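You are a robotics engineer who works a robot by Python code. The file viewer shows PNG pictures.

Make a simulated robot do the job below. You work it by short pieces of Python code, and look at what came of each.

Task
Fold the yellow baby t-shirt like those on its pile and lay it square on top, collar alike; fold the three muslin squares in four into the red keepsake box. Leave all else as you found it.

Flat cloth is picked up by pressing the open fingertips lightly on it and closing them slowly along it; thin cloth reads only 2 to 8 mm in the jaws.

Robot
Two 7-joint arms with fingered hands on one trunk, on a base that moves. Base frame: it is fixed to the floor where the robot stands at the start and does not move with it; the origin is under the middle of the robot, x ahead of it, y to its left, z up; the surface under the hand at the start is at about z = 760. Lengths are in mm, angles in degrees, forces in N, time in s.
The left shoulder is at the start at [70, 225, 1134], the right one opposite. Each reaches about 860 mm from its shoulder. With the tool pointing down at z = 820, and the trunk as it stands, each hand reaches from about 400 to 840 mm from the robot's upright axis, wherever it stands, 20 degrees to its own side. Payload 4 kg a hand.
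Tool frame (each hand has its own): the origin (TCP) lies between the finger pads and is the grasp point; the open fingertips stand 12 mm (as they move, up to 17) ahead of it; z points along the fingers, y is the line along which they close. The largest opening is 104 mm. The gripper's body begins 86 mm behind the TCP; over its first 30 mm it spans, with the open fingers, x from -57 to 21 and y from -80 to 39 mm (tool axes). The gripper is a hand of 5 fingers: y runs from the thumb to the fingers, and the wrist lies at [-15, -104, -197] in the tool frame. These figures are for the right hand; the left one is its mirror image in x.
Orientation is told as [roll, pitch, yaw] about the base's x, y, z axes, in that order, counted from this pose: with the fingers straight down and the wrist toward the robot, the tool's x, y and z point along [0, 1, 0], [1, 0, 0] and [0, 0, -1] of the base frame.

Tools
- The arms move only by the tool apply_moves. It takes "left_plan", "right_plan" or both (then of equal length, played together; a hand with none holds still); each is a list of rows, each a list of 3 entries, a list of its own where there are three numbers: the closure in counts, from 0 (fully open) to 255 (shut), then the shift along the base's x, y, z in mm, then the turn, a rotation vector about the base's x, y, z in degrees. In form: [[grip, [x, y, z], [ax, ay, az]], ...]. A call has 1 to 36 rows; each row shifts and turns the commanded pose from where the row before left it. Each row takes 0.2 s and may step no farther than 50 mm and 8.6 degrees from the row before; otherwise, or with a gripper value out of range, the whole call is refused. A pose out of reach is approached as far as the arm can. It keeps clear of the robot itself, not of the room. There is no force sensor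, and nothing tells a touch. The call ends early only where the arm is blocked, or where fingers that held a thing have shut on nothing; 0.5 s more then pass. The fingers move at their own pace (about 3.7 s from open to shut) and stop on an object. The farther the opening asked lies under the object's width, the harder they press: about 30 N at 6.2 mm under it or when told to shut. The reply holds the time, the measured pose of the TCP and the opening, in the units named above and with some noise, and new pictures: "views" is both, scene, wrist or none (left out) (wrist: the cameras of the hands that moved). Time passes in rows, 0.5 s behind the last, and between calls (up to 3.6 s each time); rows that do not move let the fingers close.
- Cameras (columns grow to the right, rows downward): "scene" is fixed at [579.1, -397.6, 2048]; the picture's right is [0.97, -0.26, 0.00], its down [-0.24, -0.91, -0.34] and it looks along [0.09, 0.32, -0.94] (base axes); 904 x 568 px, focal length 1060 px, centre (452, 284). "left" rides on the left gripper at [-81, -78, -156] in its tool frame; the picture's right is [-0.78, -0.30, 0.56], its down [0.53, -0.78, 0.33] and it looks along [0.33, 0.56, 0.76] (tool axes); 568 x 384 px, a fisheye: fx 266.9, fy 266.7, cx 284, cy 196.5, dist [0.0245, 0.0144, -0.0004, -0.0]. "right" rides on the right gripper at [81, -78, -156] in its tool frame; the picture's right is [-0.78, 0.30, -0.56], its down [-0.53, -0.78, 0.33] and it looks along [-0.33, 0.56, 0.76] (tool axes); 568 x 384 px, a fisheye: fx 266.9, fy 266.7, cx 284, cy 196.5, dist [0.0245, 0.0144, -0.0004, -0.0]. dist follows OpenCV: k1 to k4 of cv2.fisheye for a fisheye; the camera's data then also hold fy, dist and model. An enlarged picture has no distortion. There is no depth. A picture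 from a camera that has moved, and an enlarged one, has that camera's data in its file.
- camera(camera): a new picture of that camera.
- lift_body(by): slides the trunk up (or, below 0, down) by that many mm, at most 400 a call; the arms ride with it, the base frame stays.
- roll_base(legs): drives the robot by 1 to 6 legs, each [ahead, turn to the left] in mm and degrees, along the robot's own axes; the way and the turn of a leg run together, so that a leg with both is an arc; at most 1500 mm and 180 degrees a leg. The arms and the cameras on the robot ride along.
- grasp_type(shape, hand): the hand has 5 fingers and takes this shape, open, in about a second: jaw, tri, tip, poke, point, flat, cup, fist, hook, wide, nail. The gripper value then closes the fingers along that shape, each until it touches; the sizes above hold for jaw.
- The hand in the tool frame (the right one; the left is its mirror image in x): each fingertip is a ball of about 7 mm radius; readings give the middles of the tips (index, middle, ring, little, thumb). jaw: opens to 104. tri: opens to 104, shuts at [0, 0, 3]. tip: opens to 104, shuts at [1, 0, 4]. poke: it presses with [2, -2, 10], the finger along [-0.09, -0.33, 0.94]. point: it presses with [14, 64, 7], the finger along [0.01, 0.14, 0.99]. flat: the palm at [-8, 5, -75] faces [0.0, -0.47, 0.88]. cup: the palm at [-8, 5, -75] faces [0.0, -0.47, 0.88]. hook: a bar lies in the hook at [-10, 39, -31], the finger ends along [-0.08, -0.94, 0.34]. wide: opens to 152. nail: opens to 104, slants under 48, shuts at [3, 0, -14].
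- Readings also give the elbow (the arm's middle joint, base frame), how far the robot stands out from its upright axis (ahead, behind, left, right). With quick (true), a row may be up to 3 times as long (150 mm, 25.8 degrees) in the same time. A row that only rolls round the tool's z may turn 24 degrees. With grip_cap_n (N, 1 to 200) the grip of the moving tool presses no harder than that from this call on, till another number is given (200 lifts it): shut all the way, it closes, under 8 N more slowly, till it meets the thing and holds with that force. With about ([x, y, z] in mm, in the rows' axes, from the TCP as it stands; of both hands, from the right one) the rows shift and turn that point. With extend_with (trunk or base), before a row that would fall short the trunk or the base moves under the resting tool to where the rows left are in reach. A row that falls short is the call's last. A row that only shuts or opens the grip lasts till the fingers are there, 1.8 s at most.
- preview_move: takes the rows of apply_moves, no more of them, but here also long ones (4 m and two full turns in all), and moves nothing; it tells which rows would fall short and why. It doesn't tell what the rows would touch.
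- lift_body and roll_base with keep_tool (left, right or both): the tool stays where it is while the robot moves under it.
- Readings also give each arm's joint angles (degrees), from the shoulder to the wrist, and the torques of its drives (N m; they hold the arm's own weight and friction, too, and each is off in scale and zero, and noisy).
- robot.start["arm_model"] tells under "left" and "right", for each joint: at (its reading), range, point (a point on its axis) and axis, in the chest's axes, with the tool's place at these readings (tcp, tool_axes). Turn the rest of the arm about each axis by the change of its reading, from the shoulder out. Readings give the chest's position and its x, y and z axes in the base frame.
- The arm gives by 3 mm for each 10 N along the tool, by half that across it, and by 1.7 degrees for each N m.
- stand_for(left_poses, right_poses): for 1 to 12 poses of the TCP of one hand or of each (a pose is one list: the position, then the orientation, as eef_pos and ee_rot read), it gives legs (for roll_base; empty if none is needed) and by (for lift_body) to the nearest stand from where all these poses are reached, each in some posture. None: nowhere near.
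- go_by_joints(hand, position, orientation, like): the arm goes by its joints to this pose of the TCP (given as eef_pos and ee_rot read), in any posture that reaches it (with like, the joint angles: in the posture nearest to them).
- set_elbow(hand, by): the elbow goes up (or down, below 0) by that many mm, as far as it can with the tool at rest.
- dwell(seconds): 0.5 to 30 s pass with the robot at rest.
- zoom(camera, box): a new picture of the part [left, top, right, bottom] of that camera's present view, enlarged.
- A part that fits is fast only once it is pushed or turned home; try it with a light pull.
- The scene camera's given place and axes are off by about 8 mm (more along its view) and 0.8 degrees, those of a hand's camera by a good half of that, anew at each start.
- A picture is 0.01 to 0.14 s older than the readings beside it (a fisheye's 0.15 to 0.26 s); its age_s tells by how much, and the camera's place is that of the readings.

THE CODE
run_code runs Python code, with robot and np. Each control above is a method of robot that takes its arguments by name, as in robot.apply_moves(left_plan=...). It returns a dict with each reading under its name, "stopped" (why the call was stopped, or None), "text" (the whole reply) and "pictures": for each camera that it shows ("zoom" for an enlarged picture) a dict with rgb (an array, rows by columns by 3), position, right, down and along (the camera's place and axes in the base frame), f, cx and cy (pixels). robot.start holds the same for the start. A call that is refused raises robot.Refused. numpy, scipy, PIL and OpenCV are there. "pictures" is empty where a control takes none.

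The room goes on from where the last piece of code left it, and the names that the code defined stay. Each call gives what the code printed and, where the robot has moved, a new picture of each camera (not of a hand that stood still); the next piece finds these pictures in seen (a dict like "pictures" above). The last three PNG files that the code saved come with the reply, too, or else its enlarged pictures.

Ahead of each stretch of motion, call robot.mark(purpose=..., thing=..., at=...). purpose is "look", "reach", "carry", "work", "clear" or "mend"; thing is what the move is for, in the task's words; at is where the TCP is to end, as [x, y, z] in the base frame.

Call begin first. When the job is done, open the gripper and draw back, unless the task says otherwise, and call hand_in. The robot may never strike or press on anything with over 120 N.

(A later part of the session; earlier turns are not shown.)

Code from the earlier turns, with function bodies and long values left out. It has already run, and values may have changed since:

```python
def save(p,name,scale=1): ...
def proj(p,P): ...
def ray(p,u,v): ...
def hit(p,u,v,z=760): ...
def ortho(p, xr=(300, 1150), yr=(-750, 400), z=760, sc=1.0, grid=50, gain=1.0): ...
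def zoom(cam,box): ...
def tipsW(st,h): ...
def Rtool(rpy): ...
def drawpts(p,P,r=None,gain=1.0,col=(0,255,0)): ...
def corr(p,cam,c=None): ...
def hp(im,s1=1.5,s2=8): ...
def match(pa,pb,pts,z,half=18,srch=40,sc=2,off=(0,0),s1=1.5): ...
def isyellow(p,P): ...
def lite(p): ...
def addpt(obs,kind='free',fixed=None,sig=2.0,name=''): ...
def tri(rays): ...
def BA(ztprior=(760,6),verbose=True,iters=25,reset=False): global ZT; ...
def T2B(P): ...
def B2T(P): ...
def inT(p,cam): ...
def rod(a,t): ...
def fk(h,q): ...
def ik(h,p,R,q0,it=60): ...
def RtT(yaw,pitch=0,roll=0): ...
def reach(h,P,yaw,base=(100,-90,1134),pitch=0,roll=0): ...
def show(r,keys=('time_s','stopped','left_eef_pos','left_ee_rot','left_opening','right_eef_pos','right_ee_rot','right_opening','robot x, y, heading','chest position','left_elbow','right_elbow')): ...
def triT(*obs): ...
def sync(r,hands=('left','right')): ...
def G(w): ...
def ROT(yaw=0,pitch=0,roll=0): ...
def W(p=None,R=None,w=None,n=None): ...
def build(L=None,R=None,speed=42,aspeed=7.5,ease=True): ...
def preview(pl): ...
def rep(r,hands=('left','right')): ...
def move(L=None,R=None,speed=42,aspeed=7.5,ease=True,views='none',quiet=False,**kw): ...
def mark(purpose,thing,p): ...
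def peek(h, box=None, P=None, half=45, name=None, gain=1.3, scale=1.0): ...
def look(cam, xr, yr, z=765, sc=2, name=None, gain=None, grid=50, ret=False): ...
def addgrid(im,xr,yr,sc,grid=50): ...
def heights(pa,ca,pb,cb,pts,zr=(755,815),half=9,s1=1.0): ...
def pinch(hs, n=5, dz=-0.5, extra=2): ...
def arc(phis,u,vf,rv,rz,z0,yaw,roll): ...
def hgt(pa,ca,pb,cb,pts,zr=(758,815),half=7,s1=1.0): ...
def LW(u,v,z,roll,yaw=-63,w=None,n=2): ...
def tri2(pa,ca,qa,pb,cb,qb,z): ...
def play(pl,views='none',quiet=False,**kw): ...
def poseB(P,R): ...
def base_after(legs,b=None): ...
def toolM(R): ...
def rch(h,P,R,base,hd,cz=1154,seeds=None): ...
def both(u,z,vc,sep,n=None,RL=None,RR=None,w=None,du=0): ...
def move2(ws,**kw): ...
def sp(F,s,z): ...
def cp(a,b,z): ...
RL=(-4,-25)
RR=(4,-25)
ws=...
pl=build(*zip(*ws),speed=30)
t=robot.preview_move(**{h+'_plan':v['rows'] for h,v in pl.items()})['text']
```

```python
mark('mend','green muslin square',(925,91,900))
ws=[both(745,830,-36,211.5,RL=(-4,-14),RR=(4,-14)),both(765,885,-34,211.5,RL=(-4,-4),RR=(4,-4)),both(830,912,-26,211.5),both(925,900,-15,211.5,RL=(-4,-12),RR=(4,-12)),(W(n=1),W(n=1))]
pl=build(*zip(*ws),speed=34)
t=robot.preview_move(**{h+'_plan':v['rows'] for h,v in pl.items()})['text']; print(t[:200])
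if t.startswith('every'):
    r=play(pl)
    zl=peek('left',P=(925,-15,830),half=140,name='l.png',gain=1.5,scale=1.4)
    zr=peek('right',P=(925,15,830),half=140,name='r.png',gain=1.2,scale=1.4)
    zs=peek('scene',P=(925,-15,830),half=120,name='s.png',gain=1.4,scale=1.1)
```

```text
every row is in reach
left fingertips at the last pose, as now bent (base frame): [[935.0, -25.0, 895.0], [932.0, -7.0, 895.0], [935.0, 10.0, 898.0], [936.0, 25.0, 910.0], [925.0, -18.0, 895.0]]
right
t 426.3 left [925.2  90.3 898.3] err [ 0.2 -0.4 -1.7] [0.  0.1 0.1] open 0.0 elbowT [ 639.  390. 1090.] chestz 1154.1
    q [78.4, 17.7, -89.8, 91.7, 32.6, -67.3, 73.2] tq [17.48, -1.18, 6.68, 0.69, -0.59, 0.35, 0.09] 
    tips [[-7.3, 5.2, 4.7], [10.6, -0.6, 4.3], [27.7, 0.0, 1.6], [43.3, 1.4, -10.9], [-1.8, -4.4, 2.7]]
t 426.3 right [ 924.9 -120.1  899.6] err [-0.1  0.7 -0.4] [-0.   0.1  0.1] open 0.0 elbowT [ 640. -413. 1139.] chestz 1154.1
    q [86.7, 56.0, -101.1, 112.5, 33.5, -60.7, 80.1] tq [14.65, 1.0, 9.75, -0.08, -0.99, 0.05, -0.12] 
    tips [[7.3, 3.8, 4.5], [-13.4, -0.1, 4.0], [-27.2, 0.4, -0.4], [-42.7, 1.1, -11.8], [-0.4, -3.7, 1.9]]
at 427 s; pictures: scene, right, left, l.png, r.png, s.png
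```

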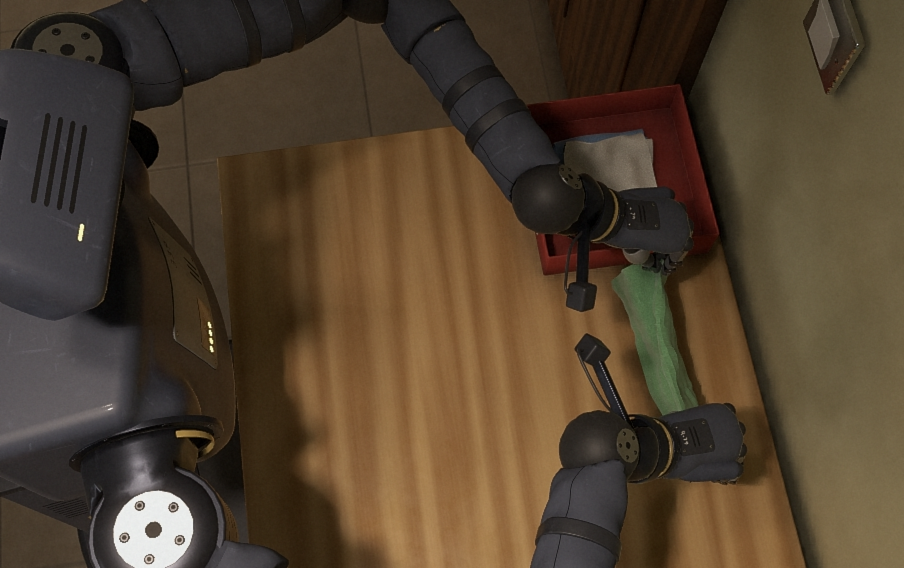

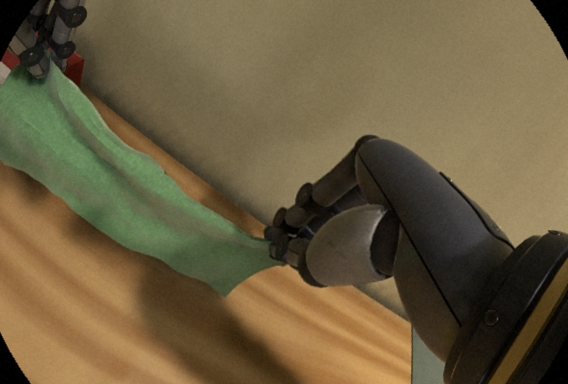

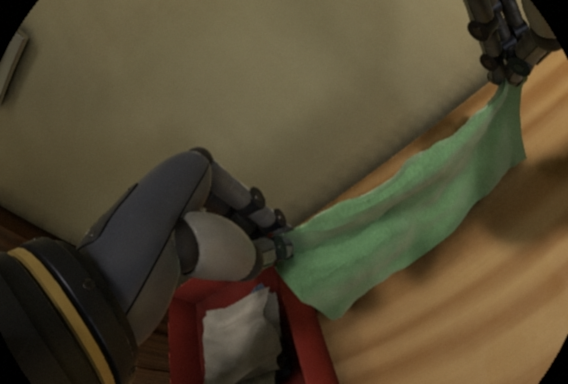

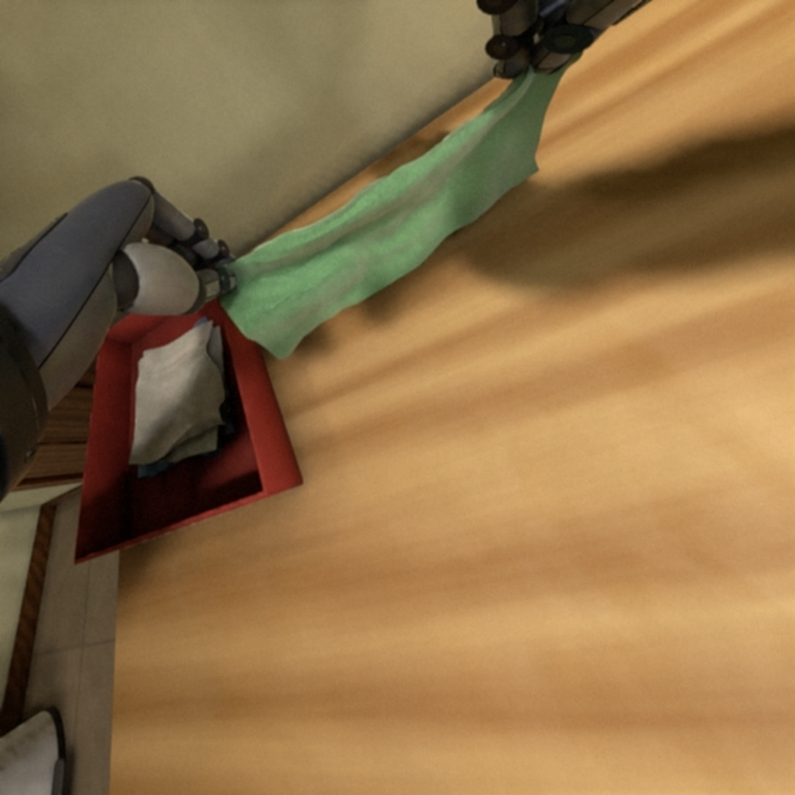

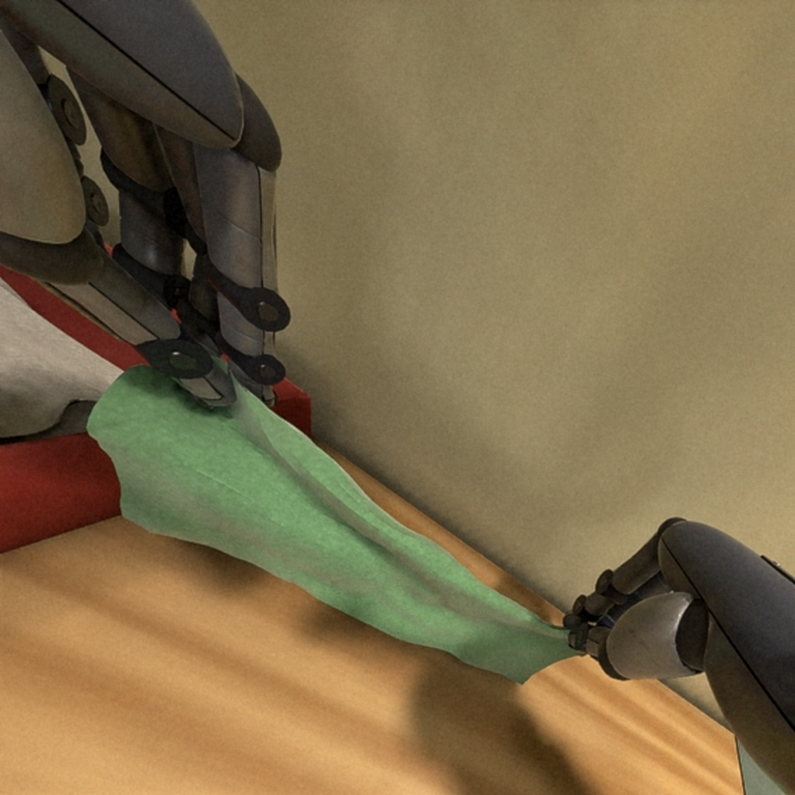

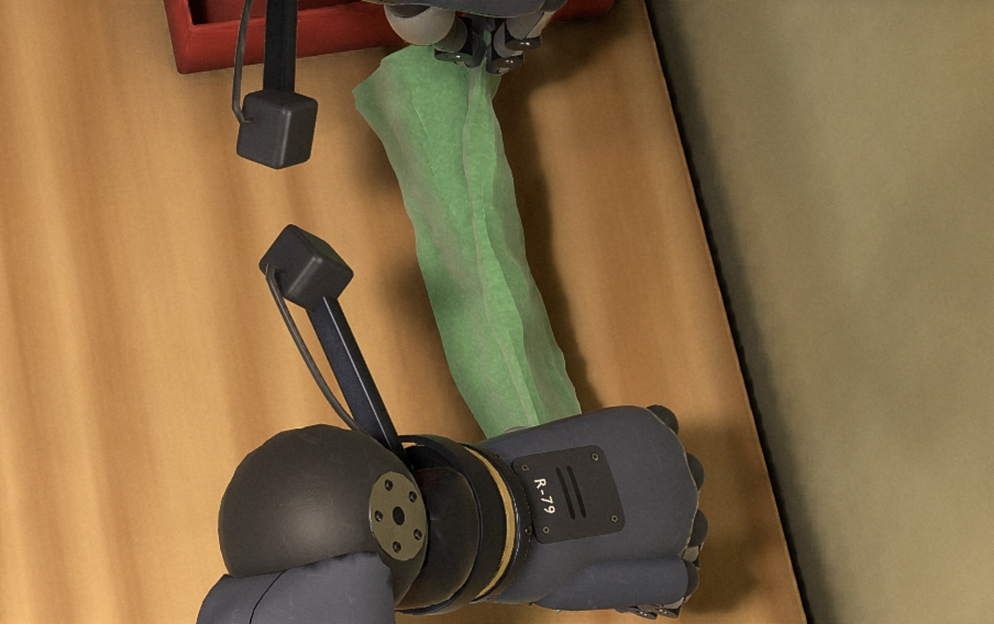

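```python
print(triT(('left',zl,(283/1.4,358/1.4)),('right',zr,(122/1.4,515/1.4)),('scene',zs,(353/1.1,92/1.1))))
print(triT(('left',zl,(538/1.4,169/1.4)),('right',zr,(524/1.4,684/1.4))))
r=robot.dwell(seconds=4); ST=r
zl=peek('left',P=(905,70,810),half=75,name='l.png',gain=1.5,scale=1.3)
zr=peek('right',P=(905,60,810),half=75,name='r.png',gain=1.2,scale=1.3)
zs=peek('scene',P=(905,70,810),half=55,name='s.png',gain=1.4,scale=1.0)
```

```text
(array([883.6, 104. , 817.6]), array([1.6, 0.5, 1.5]))
(array([ 933.9, -142.8,  773.4]), array([0.1, 0.1]))
at 433 s; pictures: scene, l.png, r.png, s.png
```

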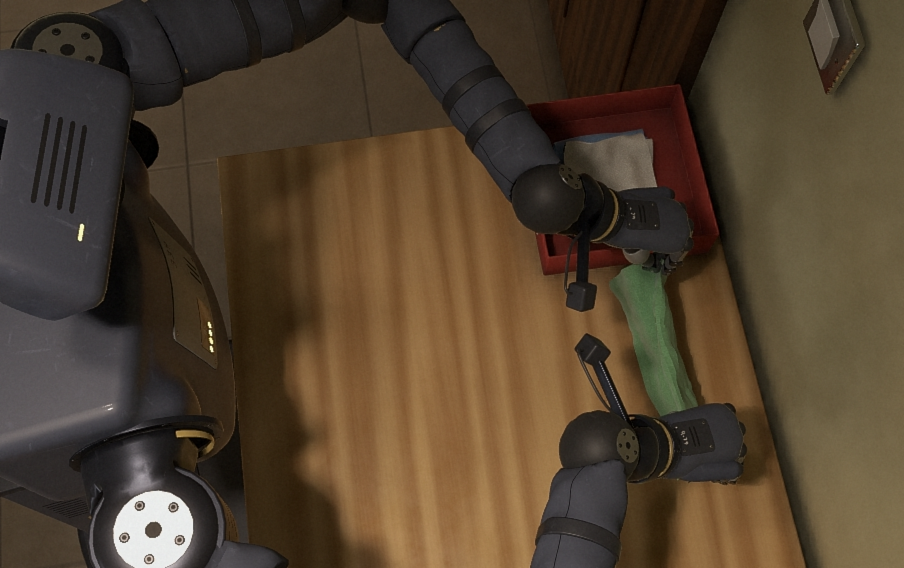

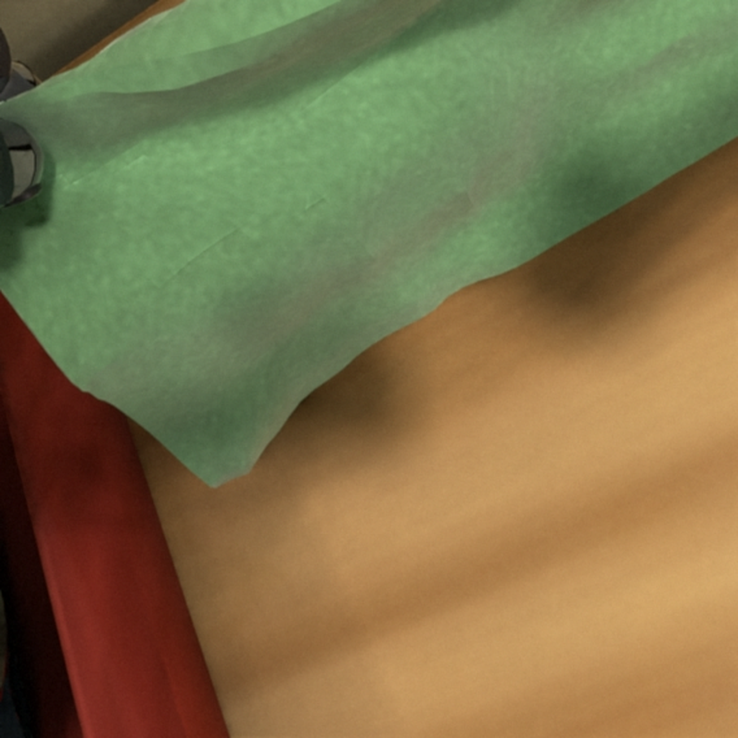

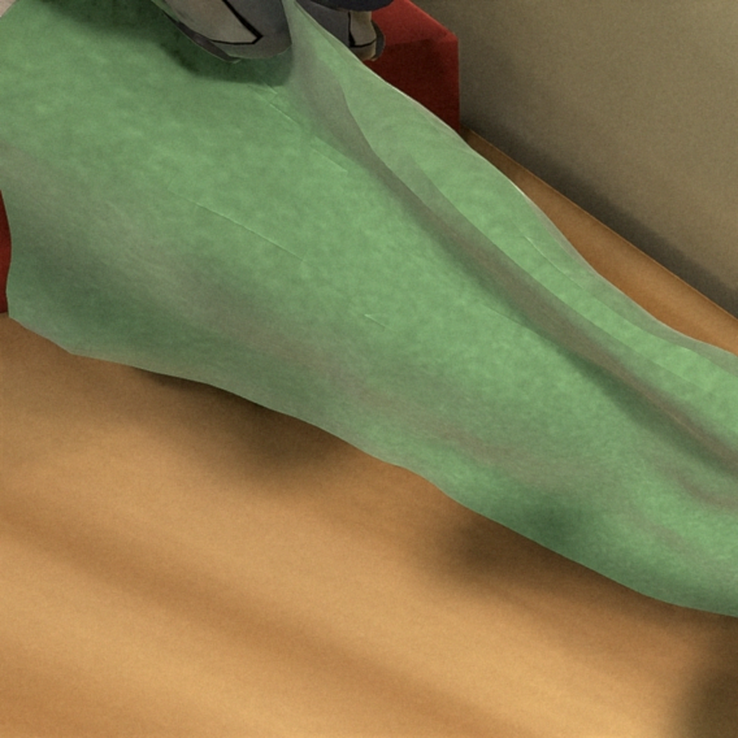

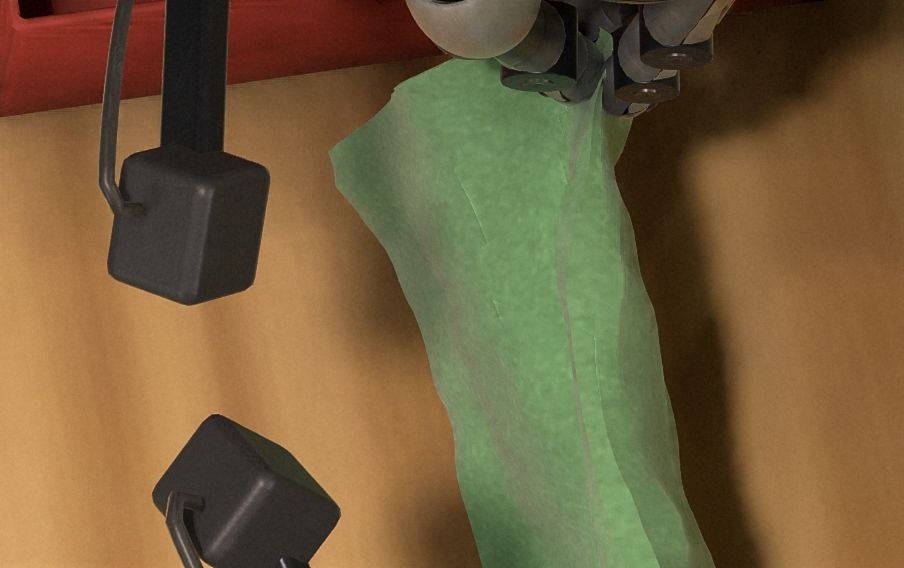

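```python
mark('work','green muslin square',(748,70,900))
ws=[both(840,906,-25,211,RL=(-4,2),RR=(4,2)),both(748,900,-35,211,RL=(-4,14),RR=(4,14)),(W(n=1),W(n=1))]
pl=build(*zip(*ws),speed=36)
t=robot.preview_move(**{h+'_plan':v['rows'] for h,v in pl.items()})['text']; print(t[:200])
if t.startswith('every'):
    r=play(pl)
    zl=peek('left',P=(748,-35,830),half=130,name='l.png',gain=1.5,scale=1.4)
    zr=peek('right',P=(748,-15,830),half=130,name='r.png',gain=1.2,scale=1.4)
    zs=peek('scene',P=(748,-35,830),half=120,name='s.png',gain=1.4,scale=1.1)
```

```text
every row is in reach
left fingertips at the last pose, as now bent (base frame): [[754.0, -25.0, 892.0], [752.0, -6.0, 895.0], [756.0, 11.0, 898.0], [763.0, 25.0, 910.0], [745.0, -18.0, 897.0]]
right
t 434.5 left [747.7  69.9 898.2] err [-0.3 -0.6 -1.8] [0.1 0.2 0. ] open 0.0 elbowT [ 639.  394. 1097.] chestz 1156.0
    q [79.2, 18.4, -86.1, 110.3, 58.1, -89.5, 78.3] tq [15.22, -0.52, 6.32, 0.68, -0.29, 0.14, 0.07] 
    tips [[-6.9, 7.0, 6.2], [10.6, -0.6, 4.3], [27.7, 0.0, 1.6], [43.3, 1.4, -10.9], [-2.1, -3.2, 3.0]]
t 434.5 right [ 747.5 -140.2  899.2] err [-0.5  0.3 -0.8] [-0.  0. -0.] open 0.0 elbowT [ 596. -450. 1156.] chestz 1156.0
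    q [91.3, 66.1, -100.3, 132.6, 61.9, -76.3, 75.2] tq [10.95, -0.48, 8.08, -0.51, -0.47, 0.08, -0.19] 
    tips [[6.9, 4.5, 5.9], [-13.3, 0.6, 3.8], [-27.2, 0.4, -0.4], [-42.7, 1.1, -11.8], [-1.0, -2.3, 2.0]]
at 436 s; pictures: scene, right, left, l.png, r.png, s.png
```

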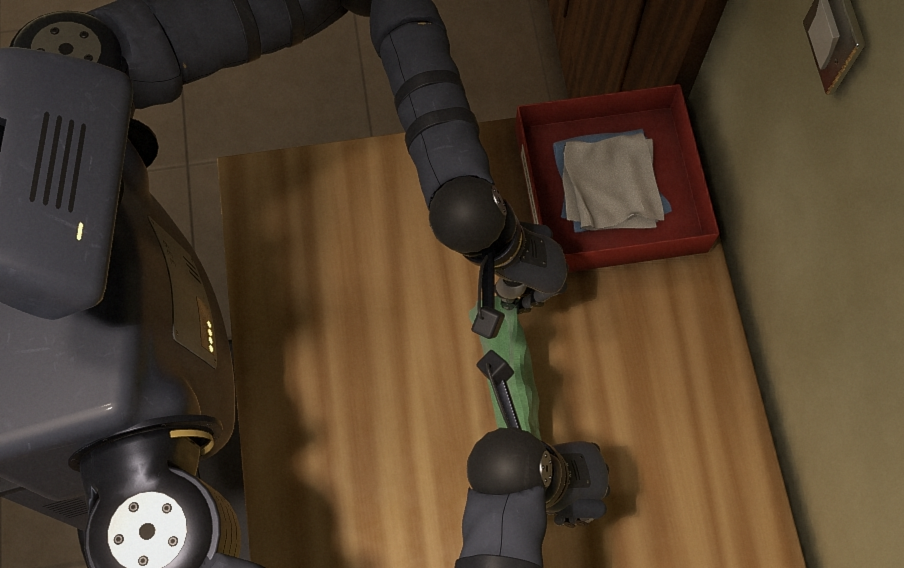

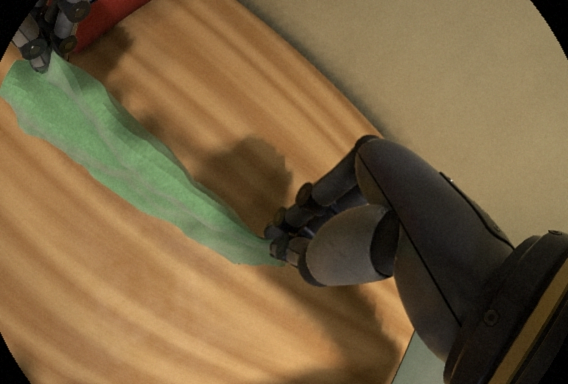

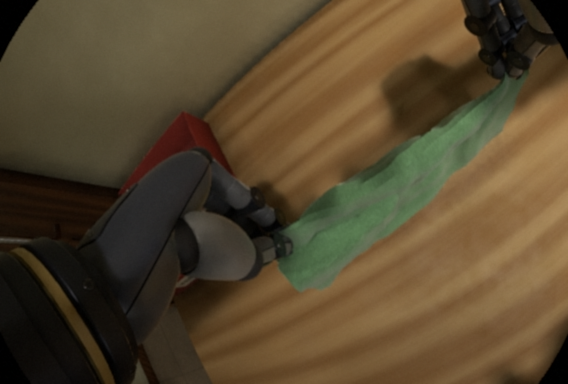

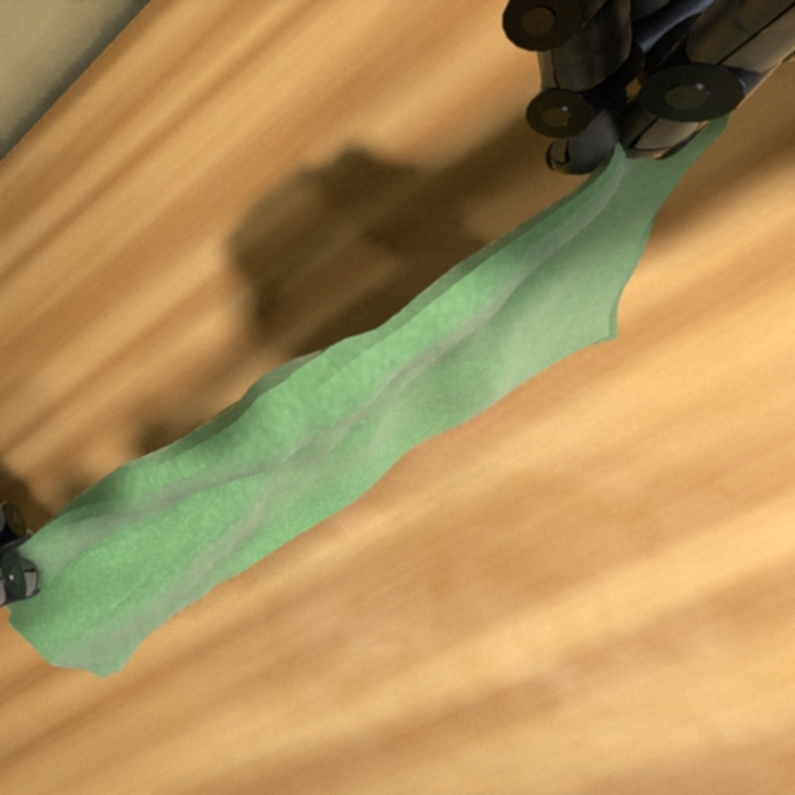

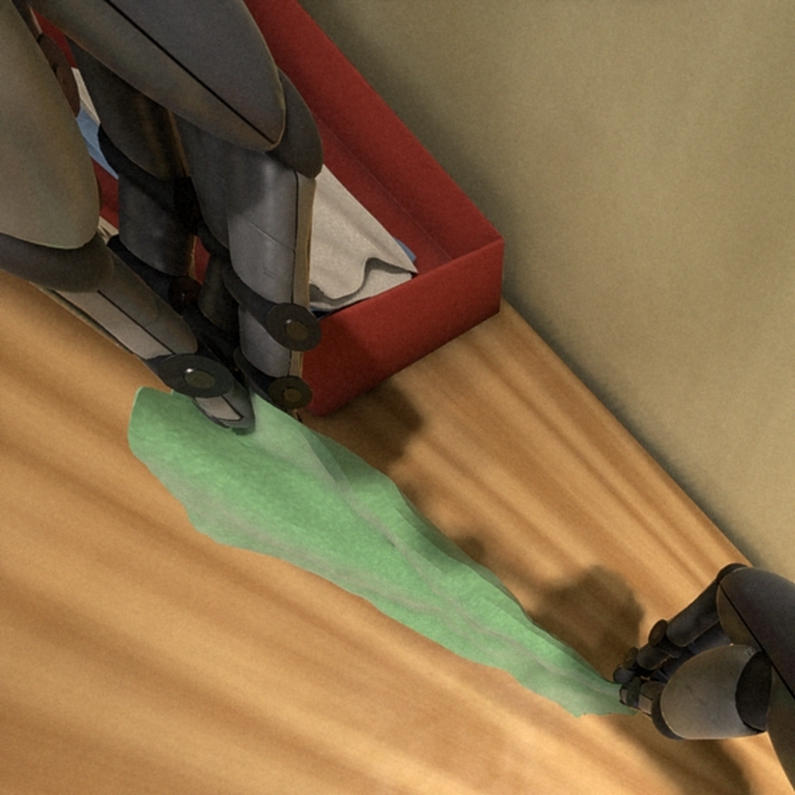

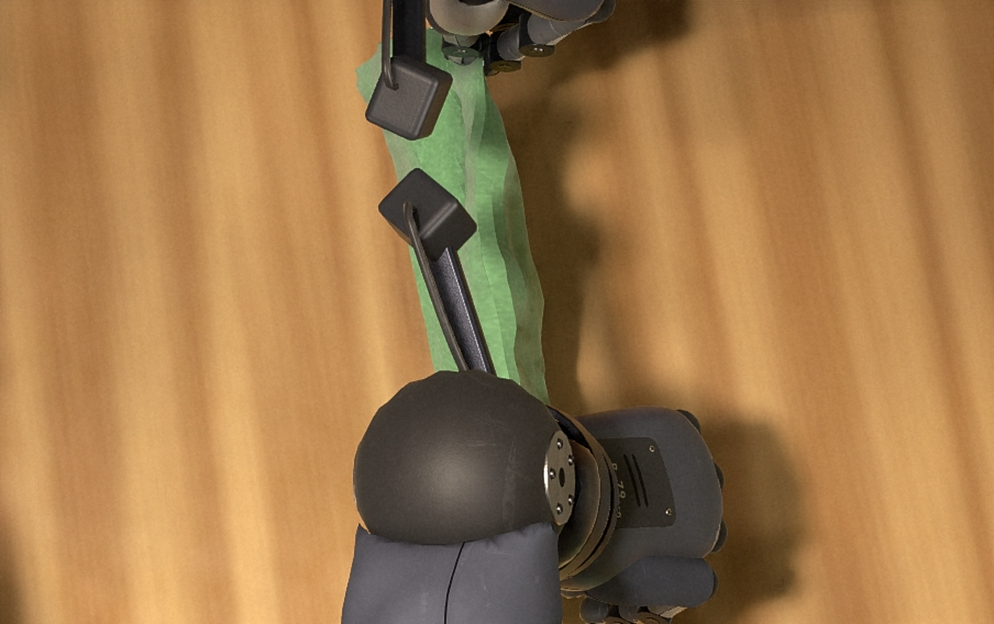

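```python
mark('work','green muslin square',(915,70,782))
ws=[both(768,882,-35,211),both(812,868,-35,211,RL=(-4,18),RR=(4,18)),both(856,840,-35,211,RL=(-4,20),RR=(4,20)),both(892,806,-35,211),both(915,782,-35,211),(W(n=1),W(n=1))]
pl=build(*zip(*ws),speed=30)
t=robot.preview_move(**{h+'_plan':v['rows'] for h,v in pl.items()})['text']; print(t[:200])
if t.startswith('every'):
    r=play(pl)
    look('left',(760,990),(-200,120),765,2.8,'l.png',gain=1.3); look('right',(760,990),(-200,120),765,2.8,'r.png',gain=1.2); look('scene',(760,990),(-200,120),765,2.8,'s.png')
```

```text
every row is in reach
left fingertips at the last pose, as now bent (base frame): [[921.0, -44.0, 772.0], [918.0, -25.0, 777.0], [922.0, -9.0, 780.0], [930.0, 5.0, 792.0], [913.0, -38.0, 779.0]]
right
t 437.6 left [914.6  70.1 781.3] err [-0.4 -0.4 -0.7] [ 0.1  0.1 -0.2] open 0.0 elbowT [ 654.  288. 1054.] chestz 1153.0
    q [72.2, -0.2, -86.9, 51.9, 62.3, -69.0, 43.5] tq [18.78, -1.39, 4.45, 1.63, -0.19, 0.37, 0.13] 
    tips [[-6.8, 8.6, 5.9], [10.6, -0.6, 4.3], [27.7, 0.0, 1.6], [43.3, 1.4, -10.9], [-1.7, -1.6, 1.7]]
t 437.6 right [ 914.9 -139.6  781.3] err [-0.1  0.9 -0.7] [ 0.2 -0.1 -0.1] open 0.0 elbowT [ 678. -363. 1108.] chestz 1153.0
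    q [80.5, 44.7, -102.4, 83.5, 71.3, -58.6, 50.7] tq [18.15, 1.56, 8.27, 0.02, -0.28, 0.26, -0.12] 
    tips [[6.9, 4.5, 5.9], [-13.3, 0.6, 3.8], [-27.2, 0.4, -0.4], [-42.7, 1.1, -11.8], [-1.0, -2.3, 2.0]]
at 438 s; pictures: scene, right, left, l.png, r.png, s.png
```

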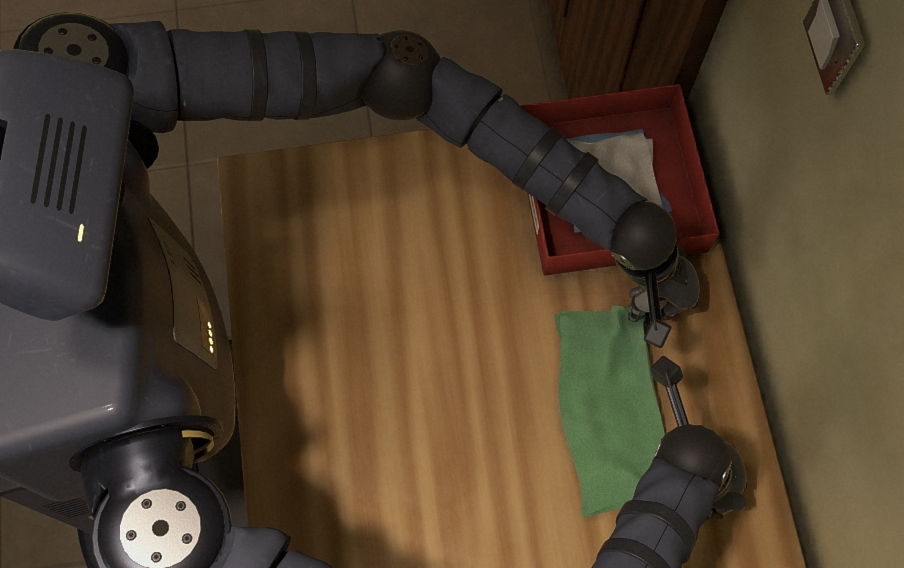

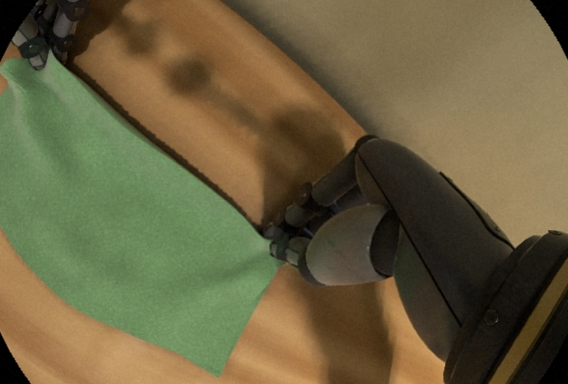

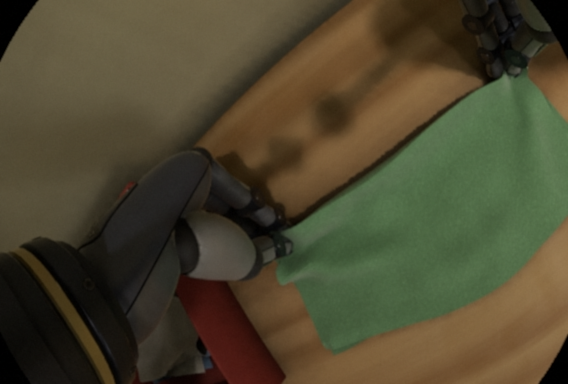

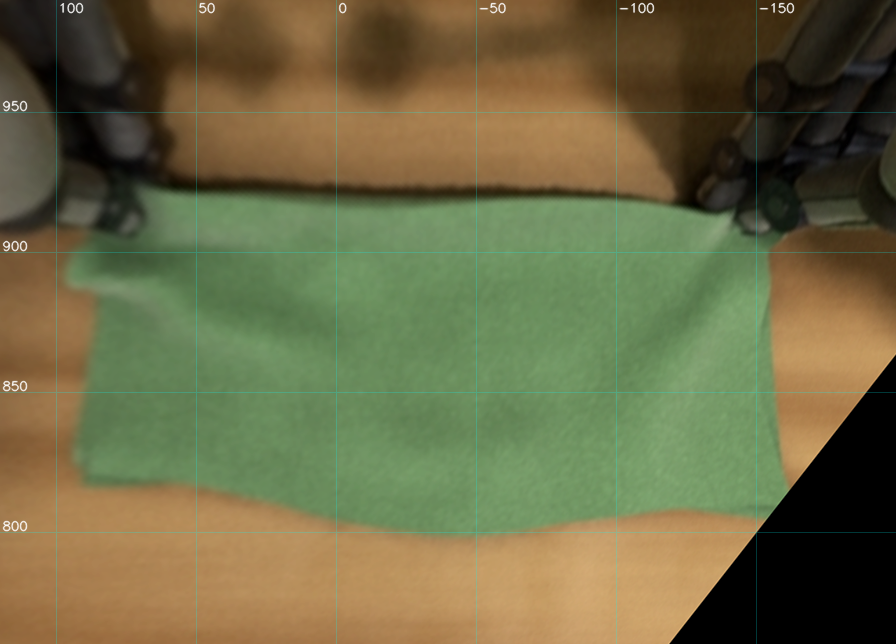

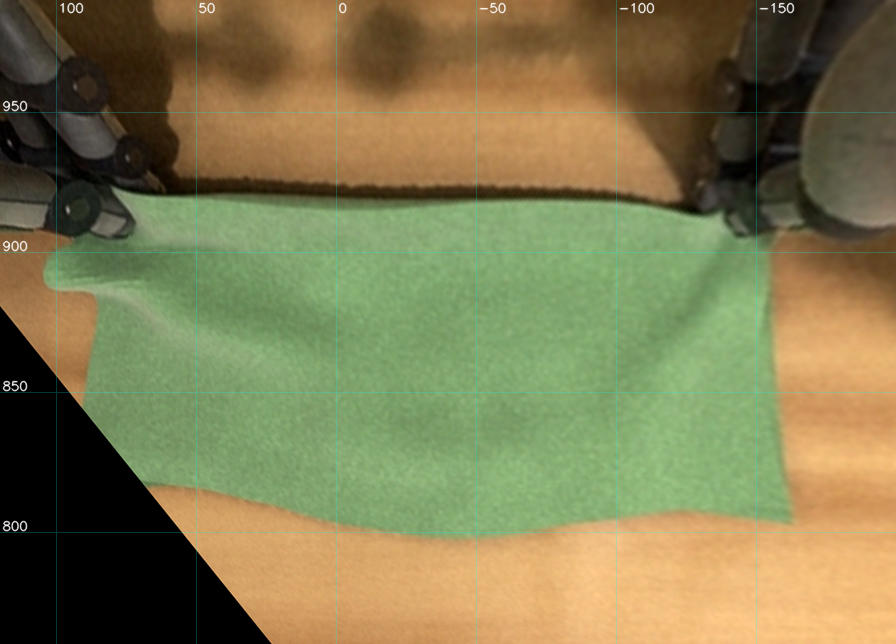

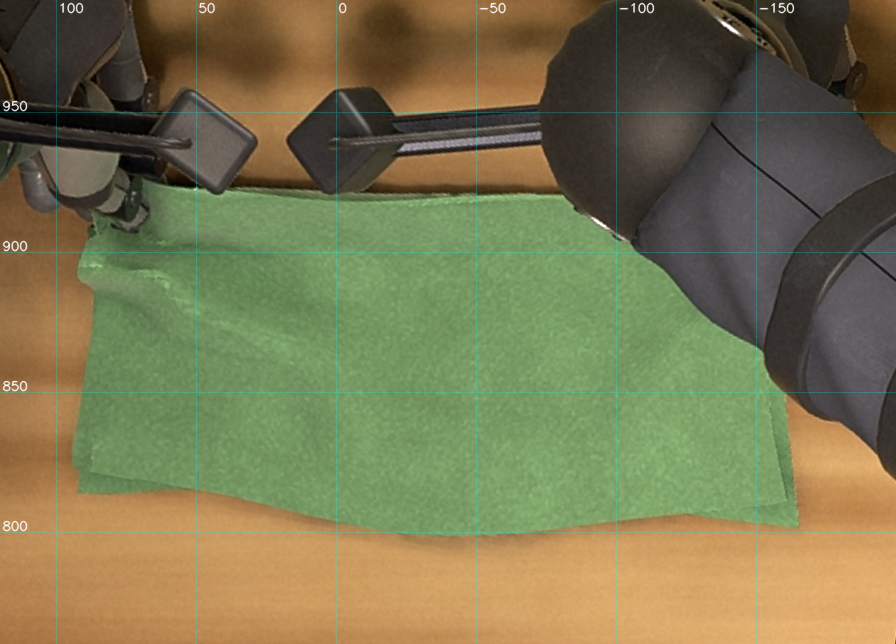

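```python
mark('clear','green muslin square',(870,-25,835))
r=move(L=[W((915,70.5,785),w=24,n=1)],R=[W((915,-140.5,785),w=24,n=1)],quiet=True,ease=False)
r=move(L=[W(w=24,n=3)],R=[W(w=24,n=3)],quiet=True)
print(ST['left_opening'],ST['right_opening'])
mark('reach','green muslin square',(868,-30,835))
Lw=[W((917,71,815),(-6,14),n=2),W((895,45,840),(-45,3),w=46,n=4),W((868,-28,835),(-89,-0.3),n=4),W(n=1)]
Rw=[W((917,-142,815),(6,14),n=2),W((880,-225,845),(25,4),n=4),W((845,-275,855),(35,0),n=4),W(n=1)]
pl=build(Lw,Rw)
t=robot.preview_move(**{h+'_plan':v['rows'] for h,v in pl.items()})['text']; print(t[:200])
if t.startswith('every'):
    r=play(pl)
    look('left',(760,990),(-200,120),765,2.8,'l.png',gain=1.3); look('right',(760,990),(-200,120),765,2.8,'r.png',gain=1.2); look('scene',(760,990),(-200,120),765,2.8,'s.png')
```

```text
26.3 26.9
every row is in reach
left fingertips at the last pose, as now bent (base frame): [[851.0, -148.0, 830.0], [868.0, -148.0, 830.0], [885.0, -150.0, 834.0], [899.0, -155.0, 846.0], [861.0, -109.0, 830.0
t 442.4 left [867.5 -28.8 833.9] err [-0.5 -0.8 -1.1] [-0.   0.1 -0.1] open 46.1 elbowT [ 652.  286. 1047.] chestz 1153.1
    q [70.5, -0.4, -78.1, 55.5, 95.2, -62.4, -50.4] tq [18.7, -2.62, 5.26, 2.52, 0.46, 0.47, 0.2] 
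    tips [[-6.0, 29.3, 3.4], [10.9, 29.6, 3.6], [27.8, 30.6, -0.5], [43.3, 32.7, -12.1], [-0.1, -30.3, 2.8]]
t 442.4 right [ 845.  -274.8  854.4] err [ 0.   0.2 -0.6] [-0.2 -0.1 -0.2] open 26.9 elbowT [ 510. -494. 1142.] chestz 1153.1
    q [83.5, 82.9, -101.2, 107.5, 84.5, -36.4, -1.5] tq [10.76, 0.95, 9.49, -0.88, 0.11, 0.62, -0.14] 
    tips [[5.5, 19.1, 3.9], [-11.1, 19.9, 3.3], [-26.4, 18.6, 0.0], [-41.5, 21.8, -12.2], [0.5, -21.2, 3.6]]
at 442 s; pictures: scene, right, left, l.png, r.png, s.png
```

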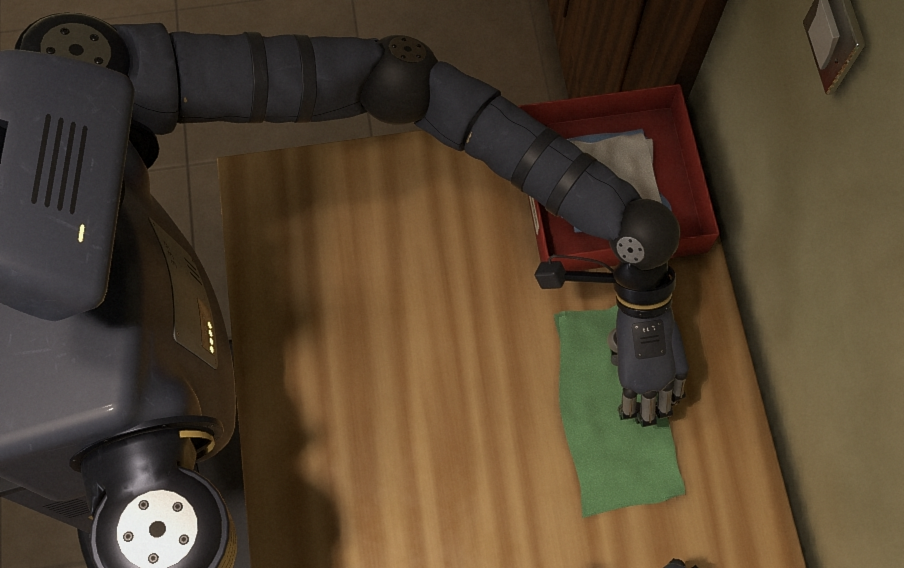

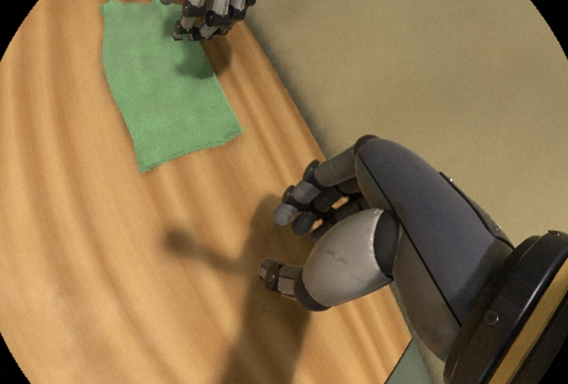

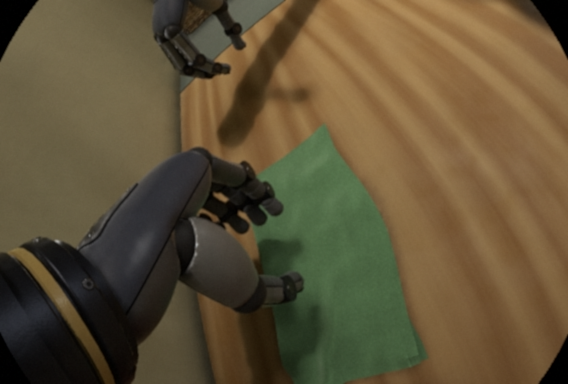

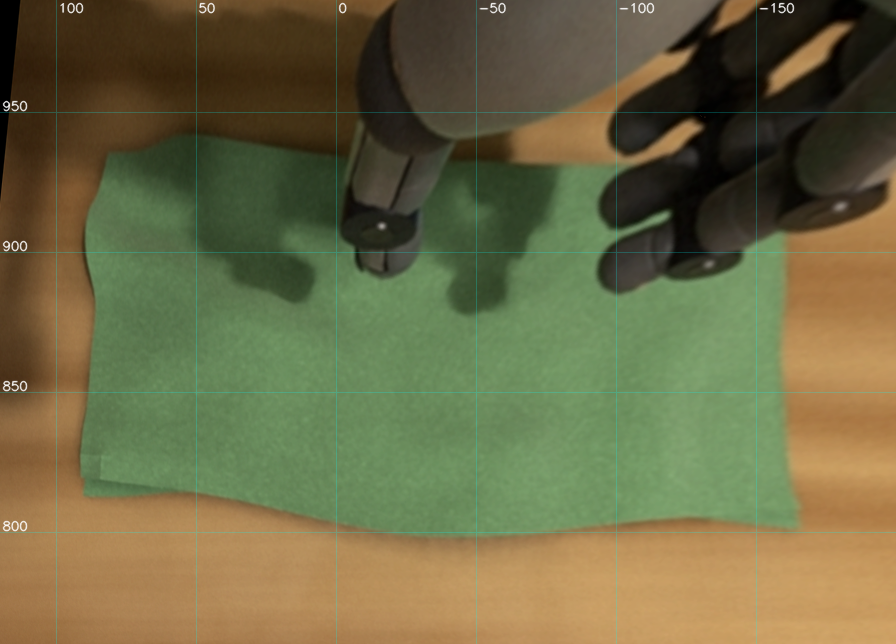

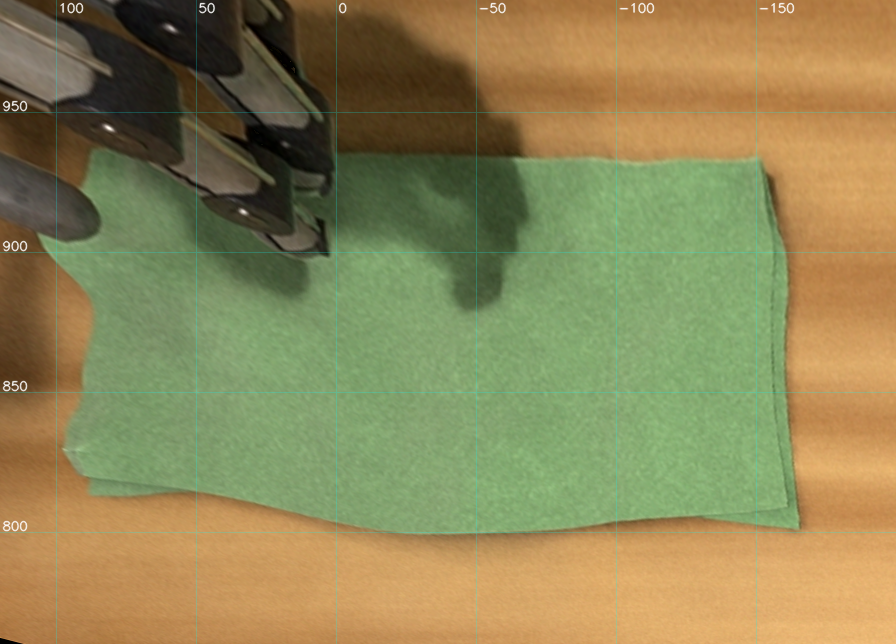

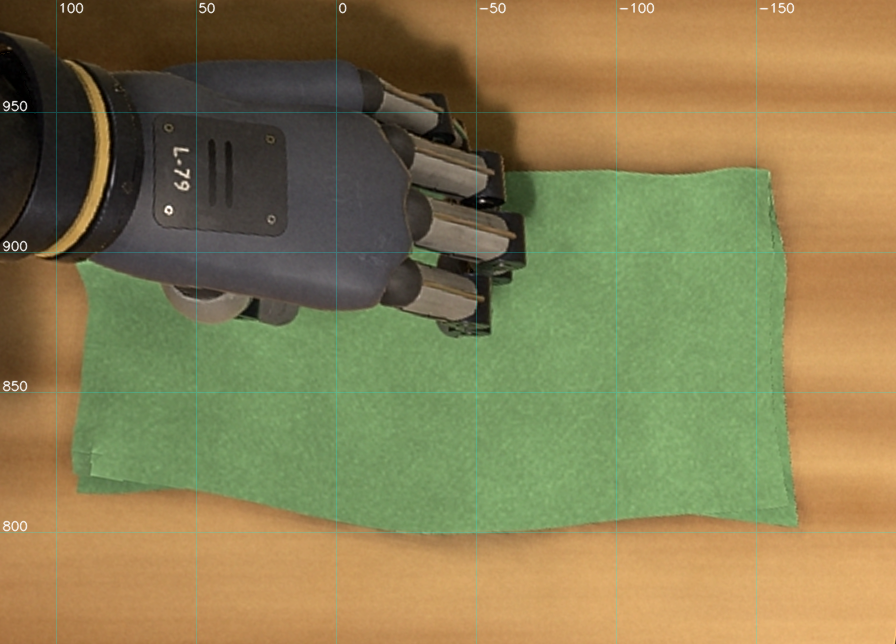

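```python
r=move(L=[W((867,-36,792),(-92,-0.35),n=2),W((867,-38,770.9),n=3),W(n=1)])
r=pinch({'left':0},n=8)
look('scene',(760,990),(-200,120),765,2.8,'s.png')
mark('work','green muslin square',(868,-37,797))
r=move(L=[W((868,-37,797),n=2),W(n=1)])
zl=peek('left',P=(867,-38,780),half=110,name='l.png',gain=1.4,scale=1.3)
zr=peek('right',P=(867,-38,780),half=60,name='r.png',gain=1.2,scale=1.3)
```

```text
t 444.1 left [867.6 -38.9 772.9] err [ 0.6 -0.9  2. ] [-0.2 -0.2 -0.1] open 45.1 elbowT [ 647.  255. 1030.] chestz 1153.3
    q [67.3, -5.8, -82.7, 43.5, 100.6, -58.8, -62.7] tq [14.61, -2.39, 3.0, 1.51, 0.21, 0.25, -0.01] 
    tips [[-6.2, 28.6, 4.2], [11.9, 29.5, 3.9], [27.8, 30.6, -0.5], [43.3, 32.7, -12.1], [0.5, -32.1, 2.9]]
t 447.8 left [867.3 -39.4 773.3] err [ 0.3 -1.4  2.9] [-0.1 -0.3 -0.1] open 0.0 elbowT [ 647.  255. 1030.] chestz 1153.3
    q [67.3, -5.8, -82.7, 43.6, 100.6, -58.7, -62.6] tq [13.71, -2.07, 2.06, 1.34, -0.03, 0.09, 0.07] 
    tips [[-5.1, 3.2, 4.2], [10.3, 2.7, 4.0], [27.1, 1.4, 0.7], [43.0, 0.9, -11.7], [0.3, -11.4, 2.2]]
t 448.7 left [868.3 -37.5 795.3] err [ 0.3 -0.5 -1.7] [ 0.  -0.1 -0.1] open 0.0 elbowT [ 651.  264. 1039.] chestz 1153.2
    q [69.1, -4.3, -82.0, 47.2, 100.0, -60.2, -59.4] tq [18.9, -3.3, 4.93, 2.06, 0.57, 0.35, 0.13] 
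    tips [[-5.1, 3.2, 4.2], [10.3, 2.7, 4.0], [27.1, 1.4, 0.7], [43.0, 0.9, -11.7], [0.1, -10.4, 3.1]]
at 449 s; pictures: scene, left, s.png, l.png, r.png
```

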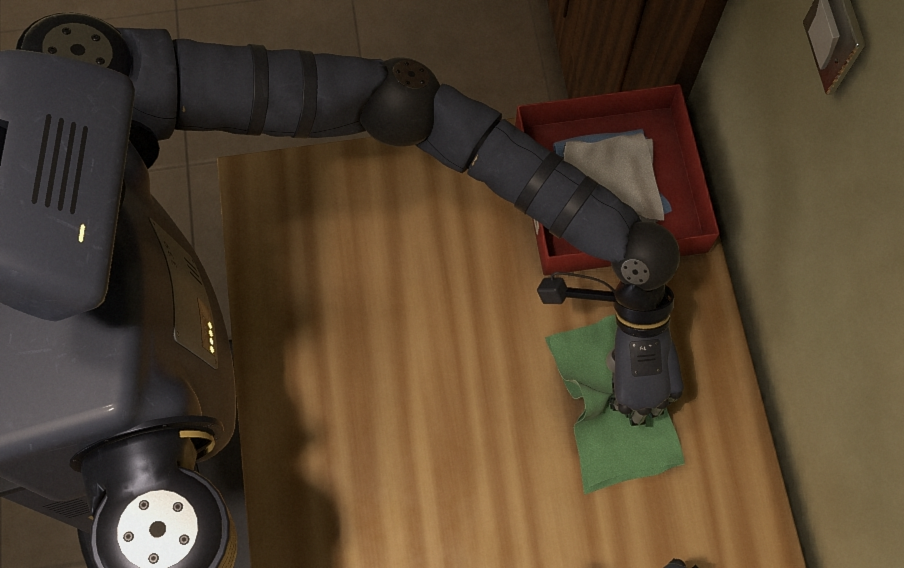

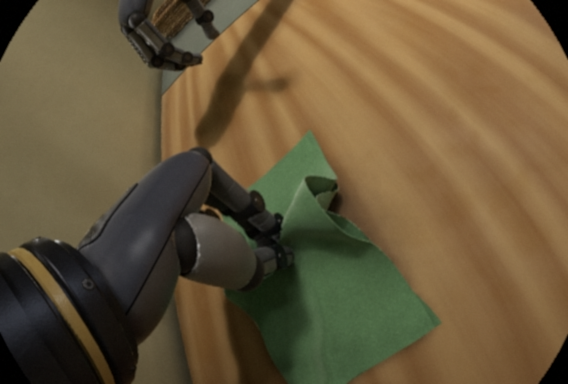

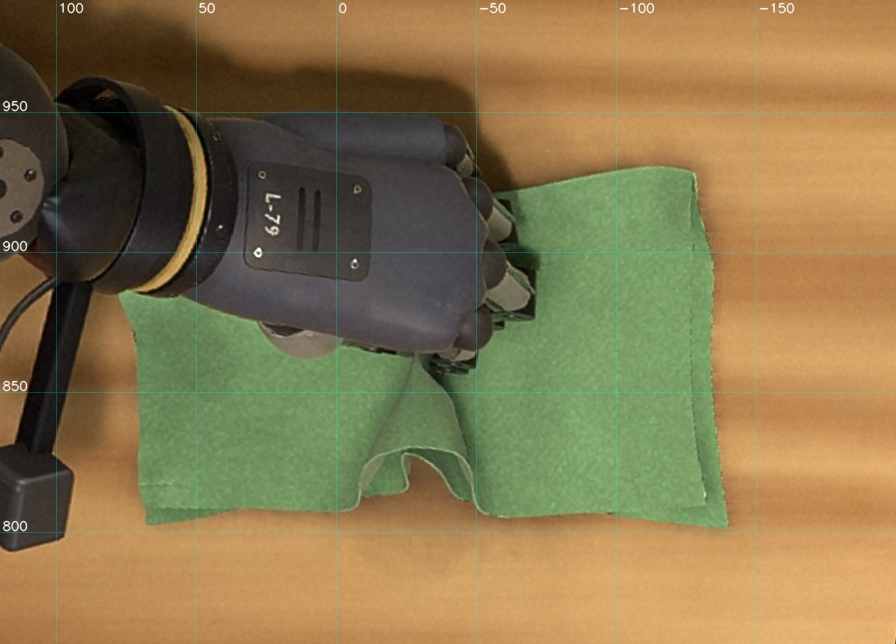

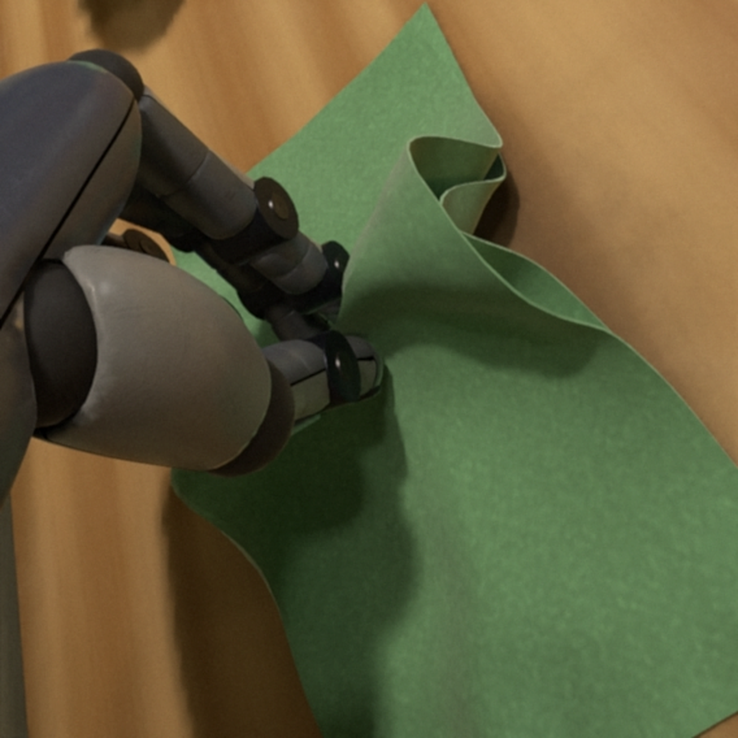

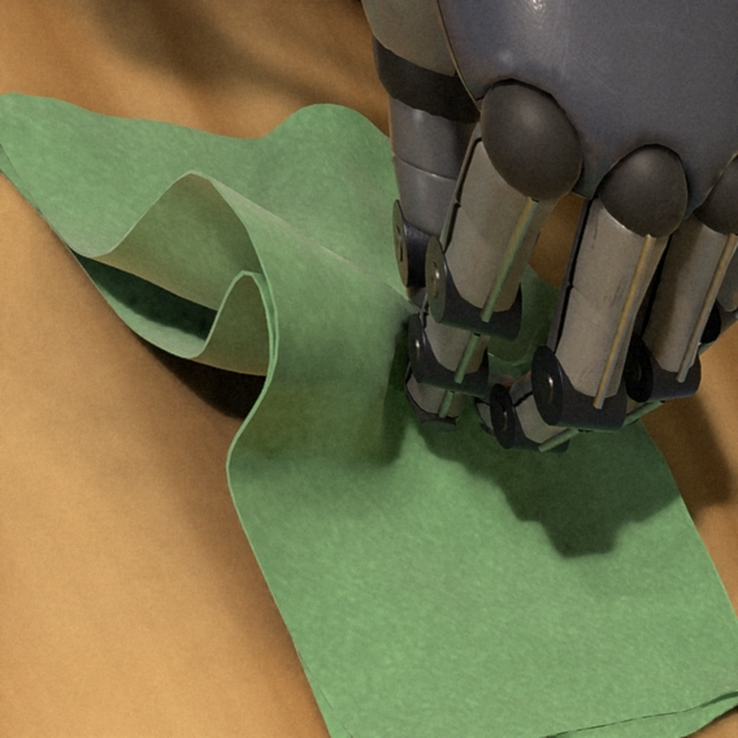

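```python
mark('carry','green muslin square',(916,70,897))
r=move(L=[W((874,-32,850),(-91,0),n=2),W((895,5,896),(-90,0),n=2),W((916,70,897),(-90,0),n=2),W(n=1)],speed=36)
zl=peek('left',P=(916,70,830),half=85,name='l.png',gain=1.6,scale=1.3)
zs=peek('scene',P=(916,70,830),half=80,name='s.png',gain=1.4,scale=1.1)
```

```text
t 450.6 left [915.8  70.  894.7] err [-0.2  0.  -2.3] [ 0.   0.1 -0.2] open 0.0 elbowT [ 660.  325. 1093.] chestz 1153.4
    q [78.7, 5.9, -77.3, 48.0, 106.4, -72.0, -62.7] tq [20.73, -1.38, 4.81, 1.71, 0.56, 0.36, 0.15] 
    tips [[-5.1, 3.2, 4.2], [10.3, 2.7, 4.0], [27.1, 1.4, 0.7], [43.0, 0.9, -11.7], [0.1, -10.4, 3.1]]
at 451 s; pictures: scene, left, l.png, s.png
```

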